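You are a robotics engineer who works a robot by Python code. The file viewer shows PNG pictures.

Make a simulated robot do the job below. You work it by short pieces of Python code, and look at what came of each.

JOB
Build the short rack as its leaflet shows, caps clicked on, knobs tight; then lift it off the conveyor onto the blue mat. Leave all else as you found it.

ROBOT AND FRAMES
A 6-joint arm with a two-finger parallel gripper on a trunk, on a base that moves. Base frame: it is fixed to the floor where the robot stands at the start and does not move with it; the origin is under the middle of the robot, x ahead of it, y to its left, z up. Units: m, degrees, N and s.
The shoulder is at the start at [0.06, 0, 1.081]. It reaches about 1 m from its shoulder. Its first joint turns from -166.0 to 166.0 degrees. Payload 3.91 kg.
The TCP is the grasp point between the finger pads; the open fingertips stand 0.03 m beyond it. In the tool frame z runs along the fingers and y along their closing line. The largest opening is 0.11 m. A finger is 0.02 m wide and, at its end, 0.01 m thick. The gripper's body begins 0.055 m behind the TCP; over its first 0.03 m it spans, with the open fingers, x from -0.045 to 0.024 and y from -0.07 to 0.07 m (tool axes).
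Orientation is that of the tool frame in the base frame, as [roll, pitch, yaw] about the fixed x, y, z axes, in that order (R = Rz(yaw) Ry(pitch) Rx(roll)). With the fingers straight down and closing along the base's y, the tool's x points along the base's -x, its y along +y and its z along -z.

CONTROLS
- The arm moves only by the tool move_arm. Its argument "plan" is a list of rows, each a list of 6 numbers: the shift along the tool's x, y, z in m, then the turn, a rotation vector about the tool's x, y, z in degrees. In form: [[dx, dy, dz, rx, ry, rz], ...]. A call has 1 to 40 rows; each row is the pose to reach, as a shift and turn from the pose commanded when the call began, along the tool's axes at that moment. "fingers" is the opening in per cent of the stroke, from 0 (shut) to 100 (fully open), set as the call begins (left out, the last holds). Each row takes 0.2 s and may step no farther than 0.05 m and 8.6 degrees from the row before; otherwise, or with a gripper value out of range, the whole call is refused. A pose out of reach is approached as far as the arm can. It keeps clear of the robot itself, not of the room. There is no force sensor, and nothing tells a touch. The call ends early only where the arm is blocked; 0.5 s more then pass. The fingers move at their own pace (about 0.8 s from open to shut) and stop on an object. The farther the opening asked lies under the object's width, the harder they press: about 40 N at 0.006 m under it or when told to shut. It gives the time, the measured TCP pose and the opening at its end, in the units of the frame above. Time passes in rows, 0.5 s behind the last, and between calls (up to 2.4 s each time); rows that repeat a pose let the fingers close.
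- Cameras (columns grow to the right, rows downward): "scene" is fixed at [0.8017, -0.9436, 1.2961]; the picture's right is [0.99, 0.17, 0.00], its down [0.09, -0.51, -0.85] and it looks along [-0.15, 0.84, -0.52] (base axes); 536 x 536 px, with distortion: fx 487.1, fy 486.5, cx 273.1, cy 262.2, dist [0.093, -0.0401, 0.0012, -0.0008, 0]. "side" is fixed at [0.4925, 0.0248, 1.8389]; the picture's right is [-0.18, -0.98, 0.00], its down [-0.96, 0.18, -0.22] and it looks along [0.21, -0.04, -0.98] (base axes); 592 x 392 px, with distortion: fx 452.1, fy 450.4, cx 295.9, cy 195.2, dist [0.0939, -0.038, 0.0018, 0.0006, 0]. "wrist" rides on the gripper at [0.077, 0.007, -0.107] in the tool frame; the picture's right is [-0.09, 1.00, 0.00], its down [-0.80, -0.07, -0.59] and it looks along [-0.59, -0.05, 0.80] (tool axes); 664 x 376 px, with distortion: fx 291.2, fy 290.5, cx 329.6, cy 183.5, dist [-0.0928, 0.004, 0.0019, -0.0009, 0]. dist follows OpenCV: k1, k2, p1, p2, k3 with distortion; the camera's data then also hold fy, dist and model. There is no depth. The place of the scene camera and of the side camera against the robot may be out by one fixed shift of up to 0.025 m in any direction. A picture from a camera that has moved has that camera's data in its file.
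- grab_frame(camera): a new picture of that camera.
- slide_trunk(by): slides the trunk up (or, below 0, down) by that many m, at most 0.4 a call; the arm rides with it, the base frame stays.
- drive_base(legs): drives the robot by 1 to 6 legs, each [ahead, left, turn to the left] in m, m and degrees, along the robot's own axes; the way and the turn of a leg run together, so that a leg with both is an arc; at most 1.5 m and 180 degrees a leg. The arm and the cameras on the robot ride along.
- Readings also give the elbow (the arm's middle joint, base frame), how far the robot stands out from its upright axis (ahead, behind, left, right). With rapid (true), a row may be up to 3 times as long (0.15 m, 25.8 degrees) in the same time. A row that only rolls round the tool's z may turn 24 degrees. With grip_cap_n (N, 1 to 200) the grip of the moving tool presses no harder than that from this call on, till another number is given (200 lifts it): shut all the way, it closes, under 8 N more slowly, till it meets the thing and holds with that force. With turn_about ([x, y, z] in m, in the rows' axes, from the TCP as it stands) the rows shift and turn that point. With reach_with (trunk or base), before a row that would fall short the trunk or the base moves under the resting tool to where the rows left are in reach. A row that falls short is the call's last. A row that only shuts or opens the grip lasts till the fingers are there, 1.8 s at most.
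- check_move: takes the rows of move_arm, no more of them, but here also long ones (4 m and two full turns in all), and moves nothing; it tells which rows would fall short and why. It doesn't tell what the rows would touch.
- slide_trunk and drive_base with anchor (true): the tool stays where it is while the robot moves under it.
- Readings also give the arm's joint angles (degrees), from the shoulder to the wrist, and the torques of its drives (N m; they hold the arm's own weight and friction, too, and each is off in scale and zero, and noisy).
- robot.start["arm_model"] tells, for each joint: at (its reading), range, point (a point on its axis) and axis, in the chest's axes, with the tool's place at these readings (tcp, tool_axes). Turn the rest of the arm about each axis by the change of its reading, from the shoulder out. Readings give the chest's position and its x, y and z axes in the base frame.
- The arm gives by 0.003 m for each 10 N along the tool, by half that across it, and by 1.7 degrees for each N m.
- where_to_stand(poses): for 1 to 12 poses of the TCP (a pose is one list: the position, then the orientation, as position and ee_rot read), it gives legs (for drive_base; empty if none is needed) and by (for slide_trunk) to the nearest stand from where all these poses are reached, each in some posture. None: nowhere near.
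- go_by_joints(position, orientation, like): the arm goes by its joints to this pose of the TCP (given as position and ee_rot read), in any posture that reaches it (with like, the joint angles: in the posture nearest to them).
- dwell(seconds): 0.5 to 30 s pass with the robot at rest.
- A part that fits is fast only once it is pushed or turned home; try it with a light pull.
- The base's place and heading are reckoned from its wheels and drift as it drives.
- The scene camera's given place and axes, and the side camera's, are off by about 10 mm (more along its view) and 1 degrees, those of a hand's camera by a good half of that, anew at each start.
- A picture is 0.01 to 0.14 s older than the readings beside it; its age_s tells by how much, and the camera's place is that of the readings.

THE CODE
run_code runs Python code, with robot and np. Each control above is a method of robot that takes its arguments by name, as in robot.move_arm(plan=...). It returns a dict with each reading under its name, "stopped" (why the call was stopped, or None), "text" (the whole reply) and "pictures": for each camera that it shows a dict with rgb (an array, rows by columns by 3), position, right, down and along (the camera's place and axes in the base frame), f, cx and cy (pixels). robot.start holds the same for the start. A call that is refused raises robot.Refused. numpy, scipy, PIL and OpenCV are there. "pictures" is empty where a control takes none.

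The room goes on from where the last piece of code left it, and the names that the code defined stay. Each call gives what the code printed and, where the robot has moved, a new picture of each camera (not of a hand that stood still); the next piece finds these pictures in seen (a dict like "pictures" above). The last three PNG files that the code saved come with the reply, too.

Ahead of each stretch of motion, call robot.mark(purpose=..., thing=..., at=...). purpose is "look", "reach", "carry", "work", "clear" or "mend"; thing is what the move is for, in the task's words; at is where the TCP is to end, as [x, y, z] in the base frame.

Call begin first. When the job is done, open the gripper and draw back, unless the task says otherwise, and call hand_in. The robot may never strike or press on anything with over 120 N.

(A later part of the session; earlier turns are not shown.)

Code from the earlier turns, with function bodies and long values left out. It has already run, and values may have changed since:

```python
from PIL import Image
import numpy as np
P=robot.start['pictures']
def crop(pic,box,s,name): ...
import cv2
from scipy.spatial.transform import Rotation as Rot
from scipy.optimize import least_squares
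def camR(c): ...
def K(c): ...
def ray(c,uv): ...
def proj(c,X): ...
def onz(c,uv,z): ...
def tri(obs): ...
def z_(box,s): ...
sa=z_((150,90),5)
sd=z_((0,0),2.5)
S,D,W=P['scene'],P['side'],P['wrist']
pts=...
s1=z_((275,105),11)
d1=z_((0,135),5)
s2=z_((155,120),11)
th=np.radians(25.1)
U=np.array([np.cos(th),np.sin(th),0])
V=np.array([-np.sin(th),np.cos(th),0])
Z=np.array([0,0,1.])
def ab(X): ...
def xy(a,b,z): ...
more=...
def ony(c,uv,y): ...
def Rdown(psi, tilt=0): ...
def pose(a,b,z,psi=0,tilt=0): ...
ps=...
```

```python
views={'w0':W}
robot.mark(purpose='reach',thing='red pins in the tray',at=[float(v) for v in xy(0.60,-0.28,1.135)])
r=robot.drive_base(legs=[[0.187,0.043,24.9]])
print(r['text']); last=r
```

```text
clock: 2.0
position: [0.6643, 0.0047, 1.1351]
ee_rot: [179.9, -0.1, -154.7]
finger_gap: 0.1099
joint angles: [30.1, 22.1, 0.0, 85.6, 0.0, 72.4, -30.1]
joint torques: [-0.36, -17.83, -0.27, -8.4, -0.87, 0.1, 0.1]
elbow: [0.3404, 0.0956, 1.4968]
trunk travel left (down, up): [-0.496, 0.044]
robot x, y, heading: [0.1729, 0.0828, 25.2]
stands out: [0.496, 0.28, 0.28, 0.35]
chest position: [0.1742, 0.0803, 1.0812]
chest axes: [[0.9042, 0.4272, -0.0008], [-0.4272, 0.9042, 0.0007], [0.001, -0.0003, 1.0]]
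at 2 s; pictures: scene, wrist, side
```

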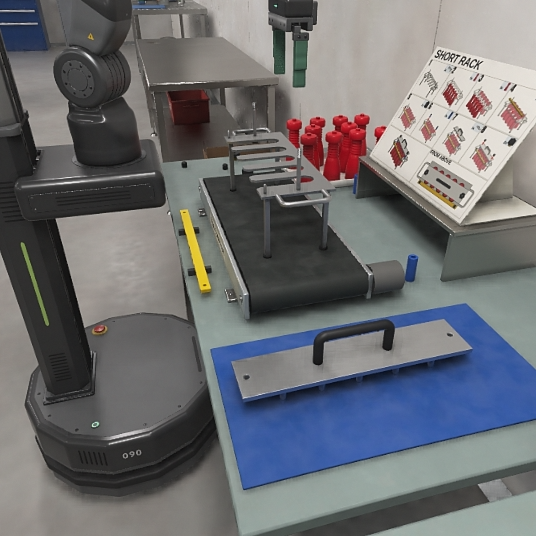

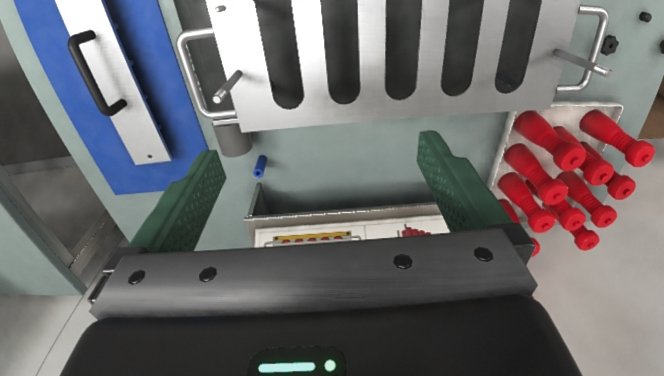

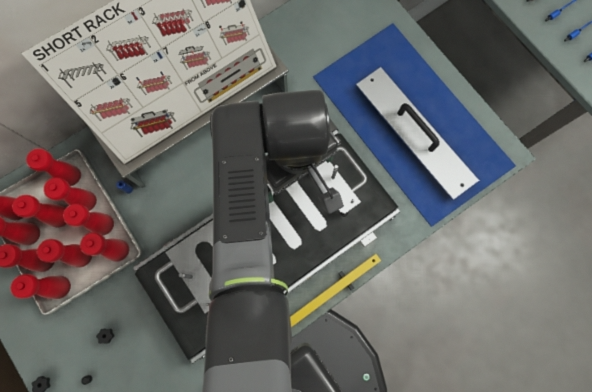

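```python
views['w1']=seen['wrist']
from scipy.spatial.transform import Slerp
def meas(r=None):
    r=r or last
    return np.array(r['position']),Rot.from_euler('xyz',r['ee_rot'],degrees=True)
def WP(a,b,z,psi=0,tilt=0,r=0.03,v=0.24): return dict(p=xy(a,b,z),R=Rdown(psi,tilt),r=r,v=v)
def path(p0,R0,wps,acc=0.6,wmax=40.):
    # dense path with rounded corners; v of a waypoint is the speed on the leg that leads to it
    Ps=[p0]+[w['p'] for w in wps]; Rs=[R0]+[w['R'] for w in wps]
    L=[max(np.linalg.norm(Ps[i+1]-Ps[i]),np.degrees((Rs[i].inv()*Rs[i+1]).magnitude())/wmax*0.24,1e-6) for i in range(len(wps))]
    def at(i,t): return Ps[i]+(Ps[i+1]-Ps[i])*t, Rs[i]*Rot.from_rotvec((Rs[i].inv()*Rs[i+1]).as_rotvec()*t)
    rr=[0]+[min(wps[i]['r'],L[i]*0.5,L[i+1]*0.5) for i in range(len(wps)-1)]+[0]
    pp=[];RR=[];vv=[]
    for i in range(len(wps)):
        t0,t1=rr[i]/L[i],1-rr[i+1]/L[i]
        for t in np.linspace(t0,t1,max(3,int(L[i]*(t1-t0)/0.002)+1)):
            p,R=at(i,t);pp.append(p);RR.append(R);vv.append(wps[i]['v'])
        if i<len(wps)-1 and rr[i+1]>0:
            for s in np.linspace(0,1,max(5,int(rr[i+1]/0.001)))[1:-1]:
                pa,Ra=at(i,t1+(1-t1)*s); pb,Rb=at(i+1,rr[i+1]/L[i+1]*s)
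                pp.append(pa+(pb-pa)*s);RR.append(Ra*Rot.from_rotvec((Ra.inv()*Rb).as_rotvec()*s))
                vv.append(min(wps[i]['v']*(1-s)+wps[i+1]['v']*s,max(0.05,np.sqrt(1.0*rr[i+1]))))
    pp=np.array(pp);RR=Rot.concatenate(RR);vv=np.array(vv)
    ds=np.maximum(np.maximum(np.linalg.norm(np.diff(pp,axis=0),axis=1),np.degrees((RR[:-1].inv()*RR[1:]).magnitude())/wmax*0.24),1e-9)
    vv[0]=min(vv[0],0.03);vv[-1]=min(vv[-1],0.02)
    for i in range(1,len(vv)): vv[i]=min(vv[i],np.sqrt(vv[i-1]**2+2*acc*ds[i-1]))
    for i in range(len(vv)-2,-1,-1): vv[i]=min(vv[i],np.sqrt(vv[i+1]**2+2*acc*ds[i]))
    T=np.r_[0,np.cumsum(ds/(0.5*(vv[1:]+vv[:-1])))]
    n=max(1,int(np.ceil(T[-1]/0.2))); ts=np.linspace(0,T[-1],n+1)[1:]; ts[-1]=T[-1]
    return np.stack([np.interp(ts,T,pp[:,k]) for k in range(3)],1),Slerp(T,RR)(np.minimum(ts,T[-1]))
def rows_of(p0,R0,ps,Rs): return [[float(x) for x in np.r_[R0.inv().apply(p-p0),(R0.inv()*R).as_rotvec(degrees=True)]] for p,R in zip(ps,Rs)]
cmd=meas()
def psi_of(R):
    x=-R.as_matrix()[:,0]; y=R.as_matrix()[:,1]
    return np.degrees(np.arctan2(-y@U,y@V))
def status():
    p,R=meas(); zt=R.as_matrix()[:,2]
    print('t',last['clock'],'abz',ab(p),'psi %.1f'%psi_of(R),'lean(a,b)',np.round(np.degrees([zt@U,zt@V]),1),'gap',last['finger_gap'],'J',last['joint angles'],'stop',last['stopped'],
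      '| err mm',np.round(ab(p-cmd[0])*1000,1),'deg',np.round(ab((R*cmd[1].inv()).as_rotvec(degrees=True)),2),'trunk',last['chest position'][2])
def go(wps,gap=None,base='meas',hold=0,**kw):
    global last,cmd
    p0,R0=meas() if base=='meas' else cmd
    ps,Rs=path(p0,R0,wps)
    rows=rows_of(p0,R0,ps,Rs); rows+= [rows[-1]]*hold
    assert len(rows)<=40,len(rows)
    if gap is not None: kw['fingers']=float(np.clip(gap/0.11*100,0,100))
    last=robot.move_arm(plan=rows,**kw); cmd=(ps[-1],Rs[-1]); status()
    return last
def grip(gap,**kw):
    global last
    last=robot.move_arm(plan=[[0,0,0,0,0,0]],fingers=float(np.clip(gap/0.11*100,0,100)),**kw); status(); return last
def chk(wps,frm=None):
    p0,R0=meas(); ps,Rs=[w['p'] for w in wps],[w['R'] for w in wps]
    print(robot.check_move(plan=rows_of(p0,R0,ps,Rs))['text'])
def mark(pur,thing,a,b,z): robot.mark(purpose=pur,thing=thing,at=[float(v) for v in xy(a,b,z)])
def shot(name=None,cam='wrist'):
    pic=robot.grab_frame(camera=cam)['pictures'][cam]
    if name: views[name]=pic
    return pic
chk([WP(0.66,-0.03,1.12,-30),WP(0.788,0.096,0.98,-45),WP(0.788,0.096,0.90,-45),WP(0.788,0.096,0.99,-45),WP(0.50,0.08,0.99,-45),WP(0.48,0.0,0.99,-45),WP(0.48,-0.1,0.98,-45),WP(0.48,-0.33,0.98,-45),WP(0.63,-0.33,0.98,-45)])
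chk([WP(0.66,-0.03,1.12,-30),WP(1.0125,0.094,0.98,-45),WP(1.0125,0.094,0.90,-45),WP(1.01,0.17,0.90,-45),WP(0.94,0.245,0.90,-45)])
```

```text
every row is in reach
every row is in reach
at 2 s; pictures: scene, wrist, side
```

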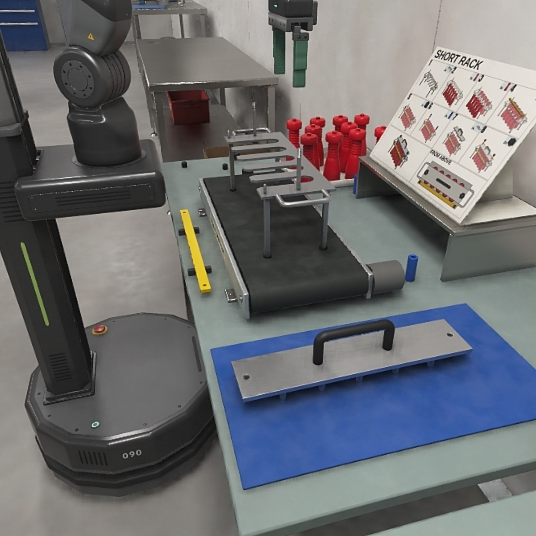

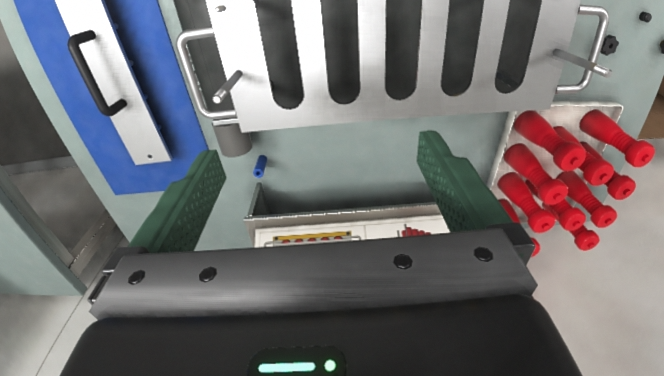

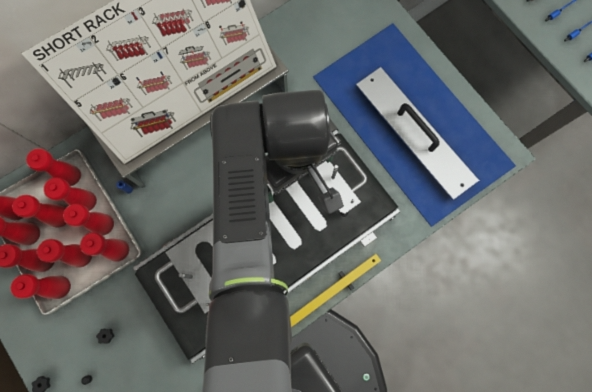

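```python
mark('reach','first red pin',0.788,0.096,0.975)
go([WP(0.66,-0.02,1.11,-30)],gap=0.07)
print(last['pictures'].keys())
shot('w2')
go([WP(0.75,0.07,1.04,-42,r=0.05),WP(0.788,0.096,0.975,-45)])
shot('w3')
crop(views['w1'],(0,0,664,260),2.4,'a.png');crop(views['w2'],(0,0,664,300),2.4,'b.png');crop(views['w3'],(0,0,664,300),2.4,'c.png')
```

```text
t 4.5 abz [ 0.6615 -0.0187  1.1104] psi -30.0 lean(a,b) [-0.1  0. ] gap 0.0696 J [-6.2, 19.0, 0.0, 94.2, 0.0, 66.9, 36.4] stop None | err mm [1.5 1.3 0.4] deg [0.05 0.09 0.  ] trunk 1.0805
dict_keys([])
t 6.4 abz [0.785  0.095  0.9768] psi -44.8 lean(a,b) [ 0.  -0.1] gap 0.0696 J [-16.8, 44.3, 0.0, 79.5, -0.1, 56.1, 61.9] stop None | err mm [-3.  -1.   1.8] deg [-0.14 -0.    0.2 ] trunk 1.081
at 6 s; pictures: scene, wrist, side, a.png, b.png, c.png
```

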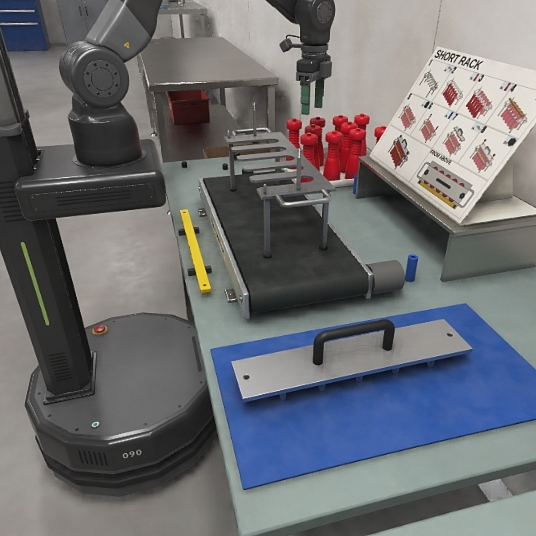

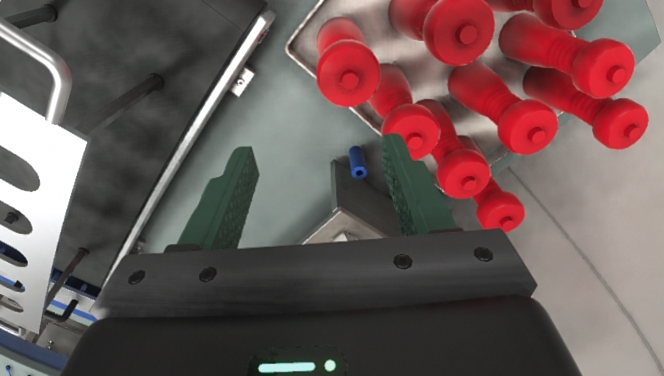

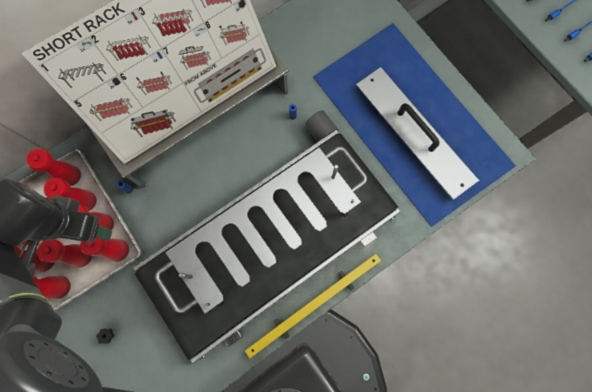

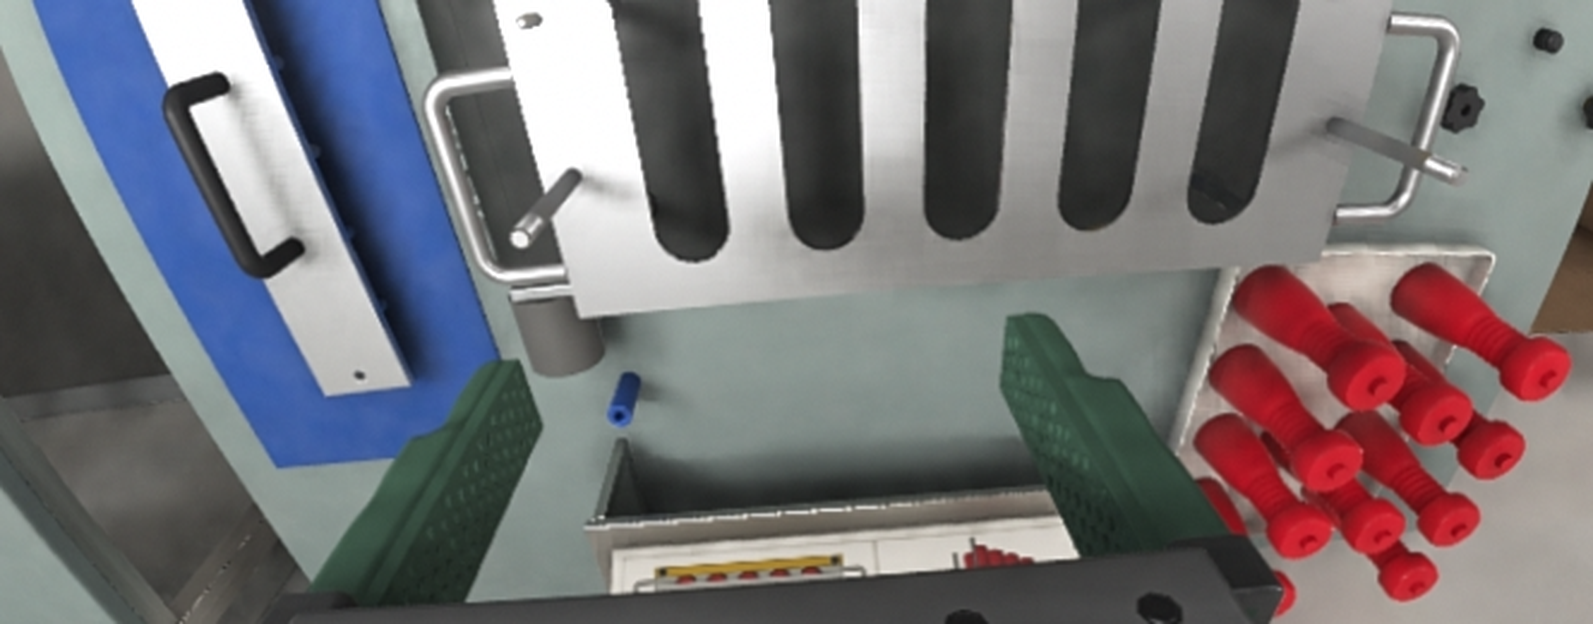

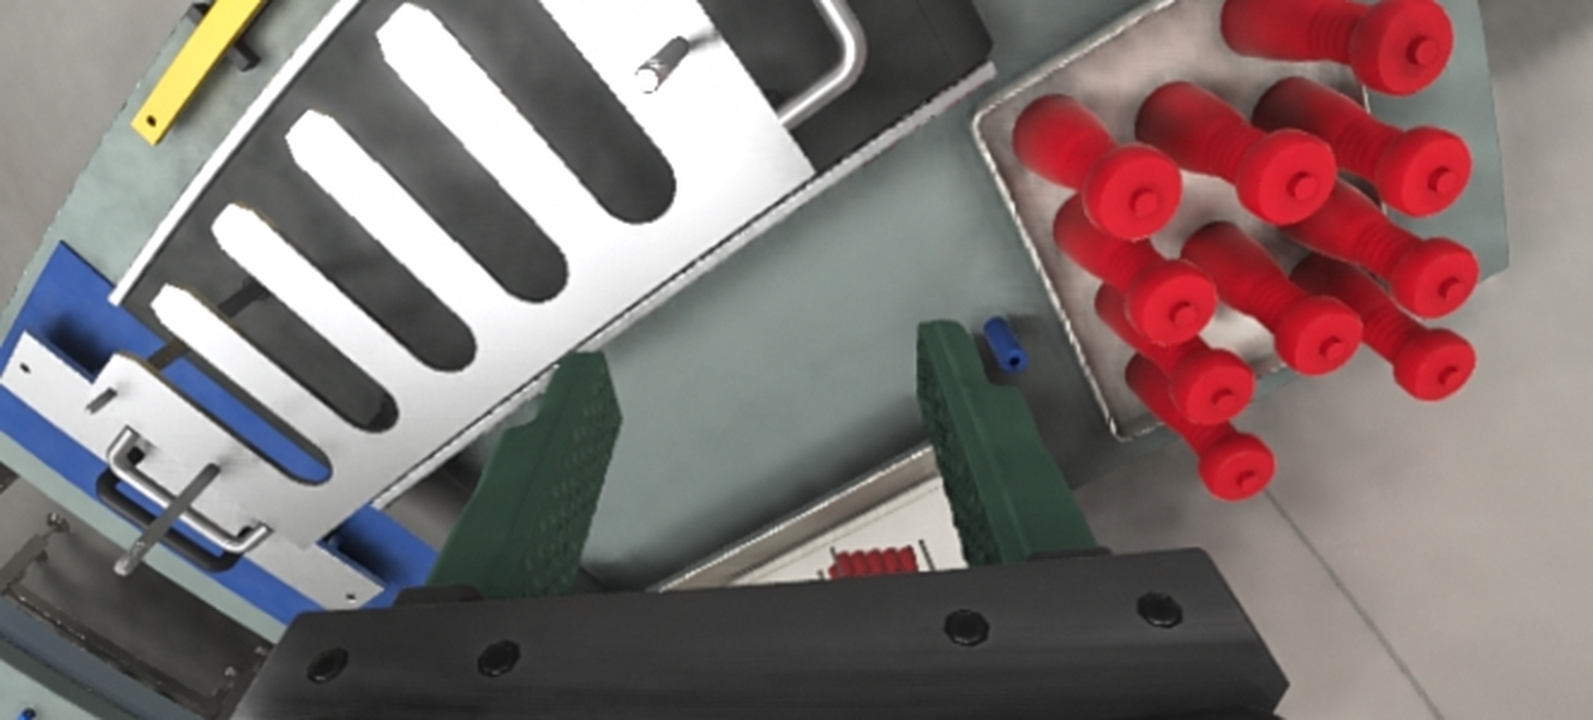

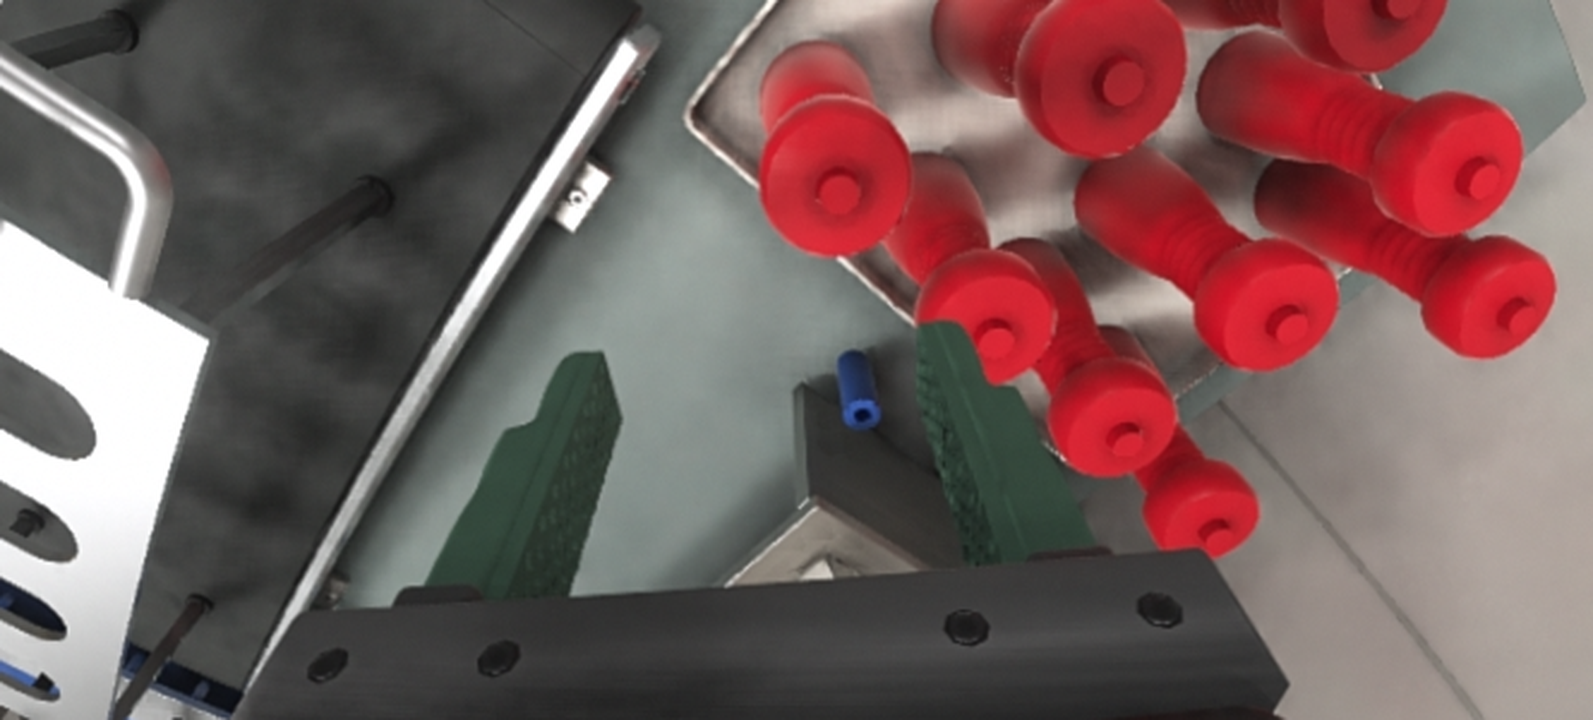

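```python
r=robot.grab_frame(camera='wrist'); print(r['text'])
print(views['w3']['position'],seen['wrist']['position'],r['pictures']['wrist']['position'])
views['w3b']=r['pictures']['wrist']; views['s3']=seen['scene']
print(np.abs(views['w3']['rgb'].astype(float)-views['w3b']['rgb']).mean())
for k in ['w0','w1','w2','w3','w3b']: print(k,views[k]['position'],views[k]['along'],views[k]['age_s'])
p,R=meas(robot.start); print(R.inv().apply(W['position']-p), camR(W)@R.as_matrix())
crop(views['w3b'],(190,110,450,260),6,'a.png'); crop(views['w1'],(170,110,490,260),5,'b.png'); crop(seen['scene'],(270,40,360,130),10,'c.png')
```

```text
taken
[0.5983 0.452  1.0827] [0.5983 0.452  1.0827] [0.5983 0.452  1.0827]
1.215090414850893
w0 [ 0.3341 -0.2711  1.2428] [ 0.593  -0.051  -0.8036] 0.031
w1 [ 0.5917 -0.0217  1.242 ] [ 0.5566  0.2056 -0.8049] 0.046
w2 [0.5295 0.277  1.2173] [ 0.5835 -0.1027 -0.8056] 0.044
w3 [0.5983 0.452  1.0827] [ 0.5415 -0.2462 -0.8039] 0.029
w3b [0.5983 0.452  1.0827] [ 0.5415 -0.2462 -0.8039] 0.029
[ 0.0777  0.0079 -0.107 ] [[-0.0862  0.9963 -0.0023]
 [-0.7996 -0.0704 -0.5965]
 [-0.5944 -0.0496  0.8027]]
at 6 s; pictures: a.png, b.png, c.png
```

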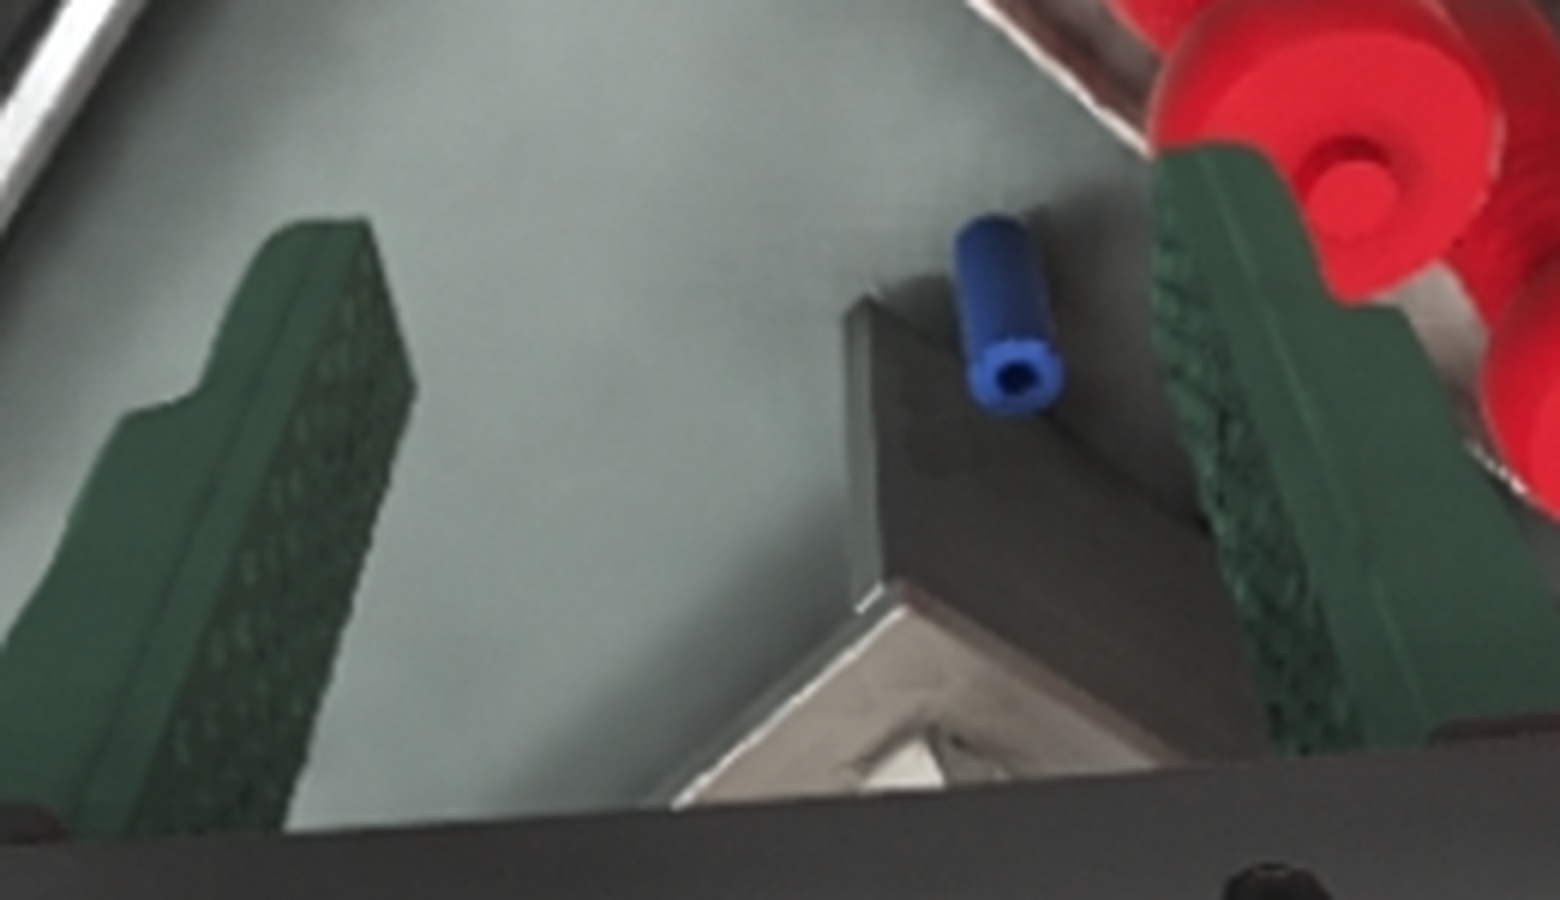

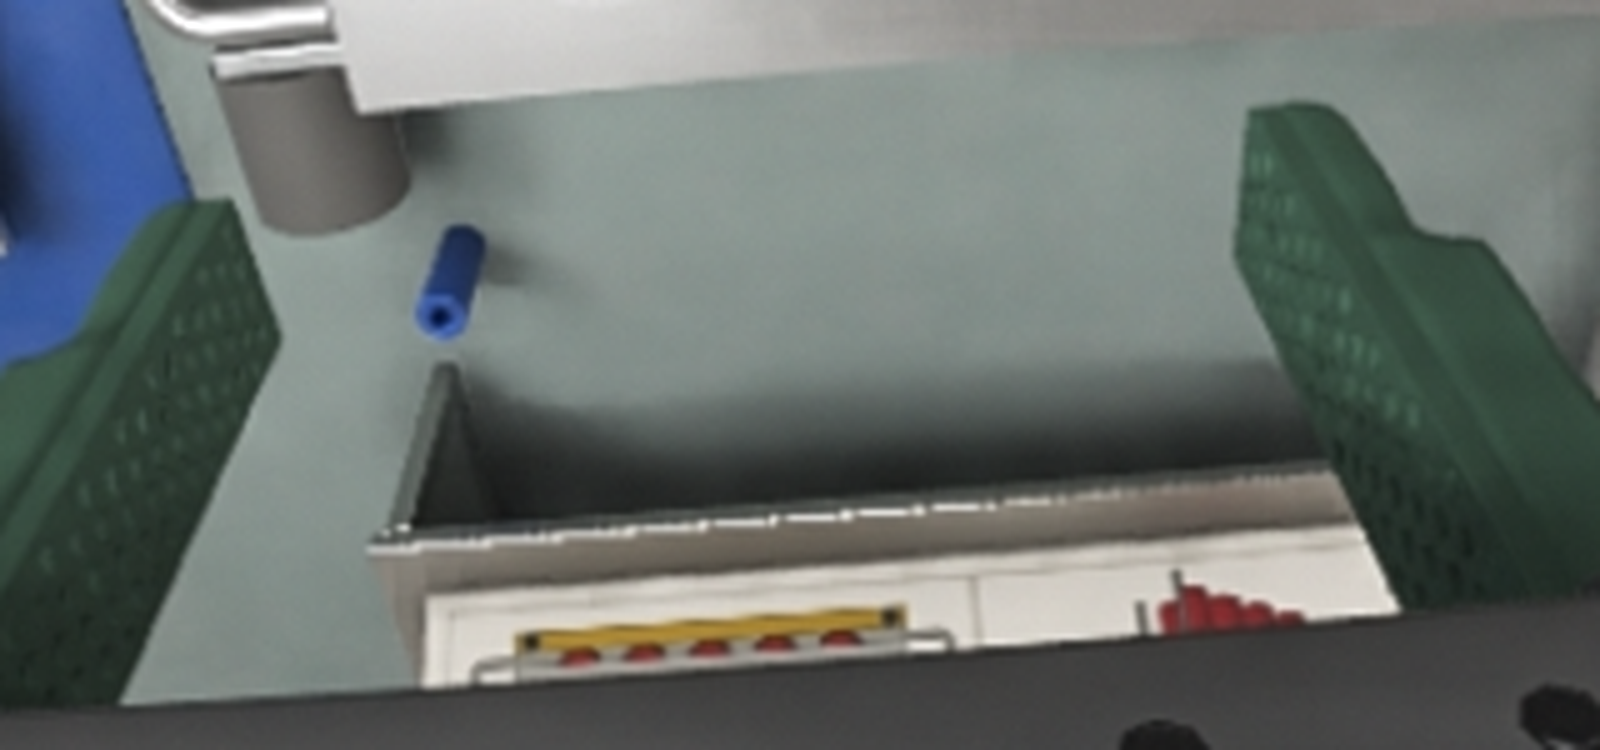

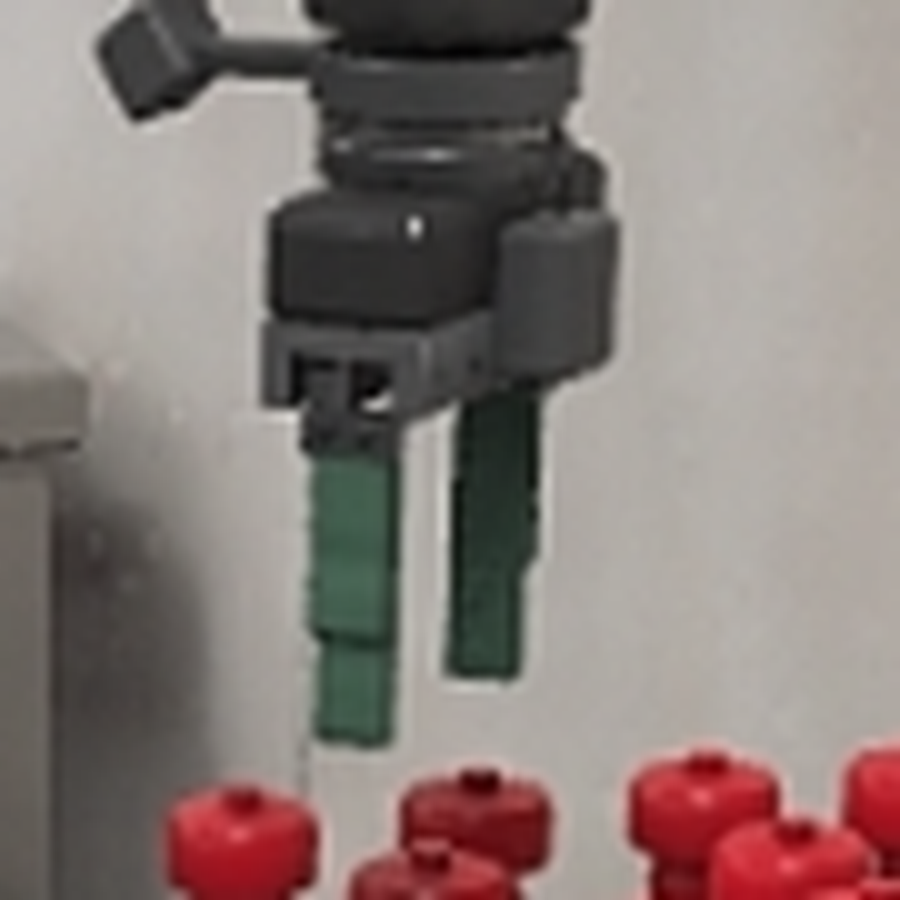

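```python
views['S']=S; views['D']=D
q=z_((0,0),2.4); qa=z_((190,110),6); qb=z_((170,110),5); qs=z_((270,40),10)
OBS={}
def add(name,view,uv,sig=0.6): OBS.setdefault(name,{})[view]=(np.array(uv,float),sig)
nm={id(S):'S',id(D):'D',id(W):'w0'}
for dct in (pts,more):
    for k,o in dct.items():
        for c,uv in o: add(k,nm[id(c)],uv)
add('p9','S',s1(724,118));add('p10','S',s1(958,100));add('spacerF','D',d1(602,245));add('k1','D',d1(520,1005));add('k2','D',d1(197,1251))
for k,uv in dict(plhole2=(360,375),plc3=(326,396),plc4=(411,385),spacerN=(619,415),rodtopN=(520,238),rodtopF=(1459,176),rackc1=(580,317),pinN=(522,21),k1=(1466,108),cap1=(1553,42),p1=(1380,387),p2=(1339,469),p3=(1312,538),p5=(1450,422),p7=(1549,381),p8=(1504,458),p9=(1461,523),p6=(1381,530),p10=(1419,583)).items(): add(k,'w1',q(*uv),0.8)
for k,uv in dict(p1=(1145,200),p2=(1183,313),p3=(1224,398),p4=(1246,476),p5=(1302,186),p6=(1332,348),p7=(1423,51),p8=(1441,180),p9=(1451,286),p10=(1449,376),spacerF=(1013,358),barhole_near=(151,121),plhole1=(25,368),plhole2=(351,597),rodtopF=(648,77),rodtopN=(123,568),rackc2=(817,173),rackc1=(303,547),pinN=(92,408),mat1=(63,241)).items(): add(k,'w2',q(*uv),0.7)
for k,uv in dict(p1=(840,191),p2=(995,339),p3=(1126,439),p4=(1215,534),p5=(1123,82),p6=(1289,324),p9=(1480,179),p10=(1518,316),spacerF=(860,413),rackc2=(209,342)).items(): add(k,'w3',q(*uv),0.7)
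# nominal mount
Mp=np.array([0.077,0.007,-0.107]); 
ms=[]
for k,rd in (('w0',robot.start),('w3',last)):
    p,R=meas(rd); ms.append((R.inv().apply(views[k]['position']-p),camR(views[k])@R.as_matrix()))
print(ms)
FING=[((0.01,-0.0348,0.03),qa(368,219)),((-0.01,-0.0348,0.03),qa(416,385)),((0.01,0.0348,0.03),qa(1153,152)),((0.01,-0.055,0.03),qb(231,200)),((-0.01,-0.055,0.03),qb(281,338)),((0.01,0.055,0.03),qb(1250,108)),((-0.01,0.055,0.03),qb(1234,255))]
p,R=meas(last)
for X,uv in FING: print(X,np.round(uv,1),np.round(proj(views['w3'],p+R.apply(X))[0]-uv,1))
```

```text
[(array([ 0.0777,  0.0079, -0.107 ]), array([[-0.0862,  0.9963, -0.0023],
       [-0.7996, -0.0704, -0.5965],
       [-0.5944, -0.0496,  0.8027]])), (array([ 0.079 ,  0.0065, -0.106 ]), array([[-0.0858,  0.9963, -0.0038],
       [-0.8019, -0.0713, -0.5933],
       [-0.5914, -0.0478,  0.805 ]]))]
(0.01, -0.0348, 0.03) [250.9 146.1] [10.8 -5. ]
(-0.01, -0.0348, 0.03) [258.9 173.8] [10.5 -1.5]
(0.01, 0.0348, 0.03) [381.8 134.9] [12.9 -4.3]
(0.01, -0.055, 0.03) [215.8 149.6] [ 9.1 -5.3]
(-0.01, -0.055, 0.03) [225.8 177.2] [ 9.1 -2.3]
(0.01, 0.055, 0.03) [419.6 131.2] [13.8 -3.2]
(-0.01, 0.055, 0.03) [416.4 160.6] [12.9  0. ]
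at 6 s; pictures: none, as the robot has not moved
```

```python
Mp=np.array([0.0773,0.007,-0.107]); Mr=Rot.from_matrix((ms[0][1]+ms[1][1]).T/2)   # camera axes in tool
def tool_of(c):
    Rt=Rot.from_matrix(camR(c).T)*Mr.inv(); return c['position']-Rt.apply(Mp),Rt
def mkcam(c,pos,Rc):
    m=Rc.as_matrix(); d=dict(c); d.update(position=pos,right=m[:,0],down=m[:,1],along=m[:,2]); return d
CAL=dict(m=np.zeros(6),S=np.zeros(6),D=np.zeros(6))
def wcam(c,m=None,tp=None):
    m=CAL['m'] if m is None else m
    p,R=tp or tool_of(c)
    return mkcam(c,p+R.apply(Mp+m[:3]),R*Rot.from_rotvec(m[3:])*Mr)
def fcam(c,d): return mkcam(c,c['position']+d[:3],Rot.from_rotvec(d[3:])*Rot.from_matrix(camR(c).T))
GROUP={'w0':'g0'}; TOOL={}
SF=[('w3',(0,0.0348,0.03),qs(481,680))]
X0={}
def BA(verbose=True,extra=None):
    global X0,VC,fw
    names=[k for k in OBS if len(OBS[k])>=2]
    wv=sorted({v for k in names for v in OBS[k] if v not in('S','D')}|{s[0] for s in SF}); gs=sorted({GROUP[v] for v in wv if v in GROUP})
    for k in names:
        if k not in X0: X0[k]=tri([(views[v],o[0]) for v,o in OBS[k].items()])[0]
    base={v:TOOL.get(v) or tool_of(views[v]) for v in wv}
    n0=20+6*len(wv)+3*len(gs)
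    def build(x):
        C={'S':fcam(S,x[6:12]),'D':fcam(D,x[12:18])};T={}
        for i,v in enumerate(wv):
            e=x[20+6*i:26+6*i];p,R=base[v];p=p+e[:3];R=Rot.from_rotvec(e[3:])*R
            if v in GROUP:
                g=x[20+6*len(wv)+3*gs.index(GROUP[v]):][:3];G=Rot.from_rotvec([0,0,g[2]]);c0=np.array([0.17,0.08,0]);p=G.apply(p-c0)+c0+[g[0],g[1],0];R=G*R
            T[v]=(p,R);C[v]=wcam(views[v],x[:6],(p,R))
        return C,T
    byv={v:[(i,OBS[k][v]) for i,k in enumerate(names) if v in OBS[k]] for v in wv+['S','D']}
    def res(x):
        C,T=build(x);X=x[n0:].reshape(-1,3);r=[]
        for v,l in byv.items():
            if l: r.append(((proj(C[v],X[[i for i,_ in l]])-np.array([o[0] for _,o in l]))/np.array([o[1] for _,o in l])[:,None]).ravel())
        c=wcam(W,x[:6],(np.zeros(3),Rot.identity()))
        for F,uv in FING: r.append((proj(c,[F[0]*(1+x[18]),F[1],F[2]+x[19]])[0]-uv)/0.7)
        for v,F,uv in SF: r.append((proj(C['S'],T[v][0]+T[v][1].apply(F))[0]-uv)/0.6)
        r+=[x[:3]/0.005,x[3:6]/0.01,x[6:9]/0.02,x[9:12]/0.02,x[12:15]/0.02,x[15:18]/0.02,[x[18]/0.15,x[19]/0.0007]]
        r.append(x[20:20+6*len(wv)]/np.tile([0.0006]*3+[0.002]*3,len(wv))); r.append(x[20+6*len(wv):n0]/np.tile([0.008,0.008,0.01],len(gs)))
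        if extra: r.append(extra(dict(zip(names,X))))
        return np.concatenate(r)
    x=np.r_[CAL['m'],CAL['S'],CAL['D'],np.zeros(n0-18),np.concatenate([X0[k] for k in names])]
    s=least_squares(res,x,loss='soft_l1',f_scale=2,x_scale=0.001,max_nfev=30);x=s.x
    CAL.update(m=x[:6],S=x[6:12],D=x[12:18]);VC,T=build(x);X0.update(zip(names,x[n0:].reshape(-1,3)))
    cov=np.linalg.inv(s.jac.T@s.jac);sd_=np.sqrt(np.diag(cov))
    print('cost',s.cost,len(s.fun)-len(x),'mount',x[:3]*1000,np.degrees(x[3:6]),'sd',sd_[:3]*1000,np.degrees(sd_[3:6]),'fing',x[18:20]);print('S',x[6:9],np.degrees(x[9:12]),'D',x[12:15],np.degrees(x[15:18]),'g',x[20+6*len(wv):n0])
    if verbose:
        for i,k in enumerate(names): print(k,ab(X0[k]),np.round(sd_[n0+3*i:n0+3*i+3]*1000,1),{v:round(float(np.linalg.norm(proj(VC[v],X0[k])[0]-o[0])),1) for v,o in OBS[k].items()})
BA()
```

```text
cost 32.89424171604598 151 mount [ 5.2837  3.0634 -0.507 ] [-1.1642 -0.463  -0.1225] sd [0.6481 0.5143 0.851 ] [0.1603 0.2324 0.132 ] fing [-0.0763 -0.0003]
S [ 0.0021  0.0177 -0.012 ] [-0.1604  0.2058  0.2746] D [-0.0219  0.0198 -0.008 ] [-0.1133 -0.2908  0.4149] g [ 0.0013 -0.0001  0.0036]
barhole_near [ 0.4099 -0.3623  0.7397] [1.9 1.6 2.3] {'S': 0.1, 'D': 0.2, 'w0': 0.4, 'w2': 0.4}
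barhole_far [ 0.4086 -0.0128  0.7403] [1.8 1.8 2.5] {'S': 0.5, 'D': 0.3, 'w0': 0.3}
plhole1 [ 0.4338 -0.6467  0.7531] [2.3 2.2 2.9] {'S': 0.1, 'D': 0.3, 'w0': 0.3, 'w2': 0.0}
plhole2 [ 0.7818 -0.6382  0.7537] [2.4 1.9 3.2] {'S': 0.1, 'D': 0.2, 'w1': 0.3, 'w2': 0.5}
mat1 [ 0.3951 -0.533   0.7195] [2.2 2.  2.8] {'S': 0.2, 'D': 1.0, 'w0': 0.4, 'w2': 0.6}
mat2 [ 0.3965 -0.8     0.719 ] [2.7 2.9 3.5] {'S': 0.0, 'D': 0.0}
mat3 [ 0.8892 -0.5317  0.7229] [2.4 2.1 3.4] {'S': 0.0, 'D': 0.0}
rodtopN [ 0.6007 -0.3654  1.0025] [1.1 1.  1.7] {'S': 0.5, 'D': 0.6, 'w1': 0.2, 'w2': 0.1}
rodtopF [ 0.5991 -0.0158  1.0036] [0.6 0.7 1.3] {'S': 0.2, 'D': 0.2, 'w1': 0.6, 'w2': 0.3}
pinN [ 0.5359 -0.3648  0.9412] [1.2 1.1 1.9] {'S': 0.4, 'D': 0.5, 'w1': 0.7, 'w2': 0.4}
pinF [ 0.5337 -0.0166  0.943 ] [1.2 1.5 2. ] {'S': 0.1, 'D': 0.1}
spacerN [ 0.8303 -0.423   0.7747] [2.  1.5 2.9] {'S': 0.1, 'D': 0.2, 'w1': 0.0}
plc1 [ 0.4184 -0.607   0.7525] [2.3 2.1 2.9] {'S': 0.1, 'D': 0.4, 'w0': 0.3}
plc2 [ 0.4196 -0.6872  0.7527] [2.4 2.4 3. ] {'S': 0.3, 'D': 0.5, 'w0': 0.1}
plc3 [ 0.7983 -0.6774  0.7522] [2.5 2.  3.4] {'S': 0.1, 'D': 0.3, 'w1': 0.5}
plc4 [ 0.7965 -0.5982  0.7524] [2.3 1.8 3.2] {'S': 0.1, 'D': 0.1, 'w1': 0.1}
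rackc1 [ 0.6696 -0.3796  0.9244] [1.3 1.1 2. ] {'S': 0.4, 'D': 0.4, 'w1': 0.6, 'w2': 0.9}
rackc2 [ 0.6694 -0.0012  0.9239] [0.7 0.8 1.2] {'S': 0.1, 'D': 0.5, 'w2': 0.3, 'w3': 0.0}
rackc3 [ 0.5244 -0.0017  0.9238] [1.3 1.5 2.1] {'S': 0.4, 'D': 0.3}
rackc4 [ 0.5257 -0.38    0.9238] [1.5 1.6 2.2] {'S': 0.4, 'D': 0.4}
p1 [0.788  0.125  0.8734] [0.9 0.8 1.6] {'S': 0.0, 'D': 0.2, 'w1': 1.1, 'w2': 0.2, 'w3': 0.2}
p2 [0.8627 0.1224 0.8737] [1.2 0.9 1.7] {'S': 0.1, 'D': 0.3, 'w1': 0.2, 'w2': 0.3, 'w3': 0.2}
p3 [0.937  0.1279 0.8736] [1.4 1.1 1.8] {'S': 0.3, 'D': 0.3, 'w1': 0.9, 'w2': 0.3, 'w3': 0.2}
p4 [1.0159 0.1251 0.8732] [1.7 1.3 2. ] {'S': 0.3, 'D': 0.6, 'w2': 1.0, 'w3': 0.2}
p5 [0.8265 0.2013 0.8745] [1.1 1.1 2. ] {'S': 0.2, 'D': 0.2, 'w1': 0.4, 'w2': 0.3, 'w3': 0.3}
p6 [0.9414 0.1976 0.8724] [1.5 1.4 2. ] {'S': 0.5, 'D': 0.1, 'w1': 1.7, 'w2': 0.6, 'w3': 0.1}
p7 [0.7914 0.2762 0.8755] [1.2 2.  2.5] {'S': 0.5, 'D': 0.3, 'w1': 1.3, 'w2': 0.2}
p8 [0.8674 0.2761 0.8742] [1.3 2.1 2.4] {'S': 0.1, 'D': 0.1, 'w1': 0.3, 'w2': 0.2}
cap1 [0.5753 0.3203 0.7361] [1.8 2.4 3.2] {'S': 0.2, 'D': 0.4, 'w1': 0.9}
p9 [0.9419 0.2742 0.8743] [1.7 2.2 2.4] {'S': 0.3, 'w1': 1.7, 'w2': 0.4, 'w3': 0.5}
p10 [1.0117 0.2678 0.8747] [1.9 2.2 2.3] {'S': 0.2, 'w1': 0.4, 'w2': 0.4, 'w3': 0.2}
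spacerF [0.9048 0.0266 0.7727] [2.  1.2 3.1] {'D': 0.6, 'w2': 0.4, 'w3': 0.3}
k1 [0.6303 0.2373 0.7486] [1.6 2.7 4.2] {'D': 0.0, 'w1': 0.1}
at 6 s; pictures: none, as the robot has not moved
```

```python
def ortho(c,a0,a1,b0,b1,z,res=0.0003):
    A=np.arange(a1,a0,-res);B=np.arange(b1,b0,-res);BB,AA=np.meshgrid(B,A)
    X=AA.reshape(-1,1)*U+BB.reshape(-1,1)*V+z*Z
    uv=proj(c,X).astype(np.float32)
    return cv2.remap(c['rgb'],uv[:,0].reshape(AA.shape),uv[:,1].reshape(AA.shape),cv2.INTER_CUBIC),A,B
def gridimg(im,A,B,step=0.01,col=(0,255,0)):
    im=im.copy();res=abs(A[1]-A[0])
    for a in np.arange(np.ceil(min(A)/step)*step,max(A),step):
        y=int(round(abs(a-A[0])/res)); cv2.line(im,(0,y),(12,y),col,1); cv2.putText(im,'%.3f'%a,(14,y+4),0,0.35,col,1)
        for b in np.arange(np.ceil(min(B)/step)*step,max(B),step): cv2.circle(im,(int(round(abs(b-B[0])/res)),y),1,col,-1)
    for i,b in enumerate(np.arange(np.ceil(min(B)/step)*step,max(B),step)):
        x=int(round(abs(b-B[0])/res)); cv2.line(im,(x,0),(x,8),col,1); cv2.putText(im,'%.3f'%b,(x-18,20+12*(i%2)),0,0.35,col,1)
    return im
ims=[gridimg(*ortho(VC[v],0.51,0.68,-0.40,0.02,0.924)) for v in ('w1','w2','D')]
Image.fromarray(np.vstack(ims)).save('a.png')
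def vert(c,X,w,z0,z1,res=0.0002):
    d=X-c['position'];d[2]=0;d/=np.linalg.norm(d);n=np.array([d[1],-d[0],0])
    Zs=np.arange(z1,z0,-res);Bs=np.arange(-w,w,res);BB,ZZ=np.meshgrid(Bs,Zs)
    uv=proj(c,np.array([X[0],X[1],0])+BB.reshape(-1,1)*n+ZZ.reshape(-1,1)*Z).astype(np.float32)
    return cv2.remap(c['rgb'],uv[:,0].reshape(ZZ.shape),uv[:,1].reshape(ZZ.shape),cv2.INTER_CUBIC),Zs,Bs
Image.fromarray(np.hstack([gridimg(*vert(VC[v],X0[k],0.04,0.70,0.89)) for v,k in (('S','p2'),('S','p7'),('w1','p7'),('w3','p10'))])).save('b.png')
```

```text
at 6 s; pictures: a.png, b.png
```

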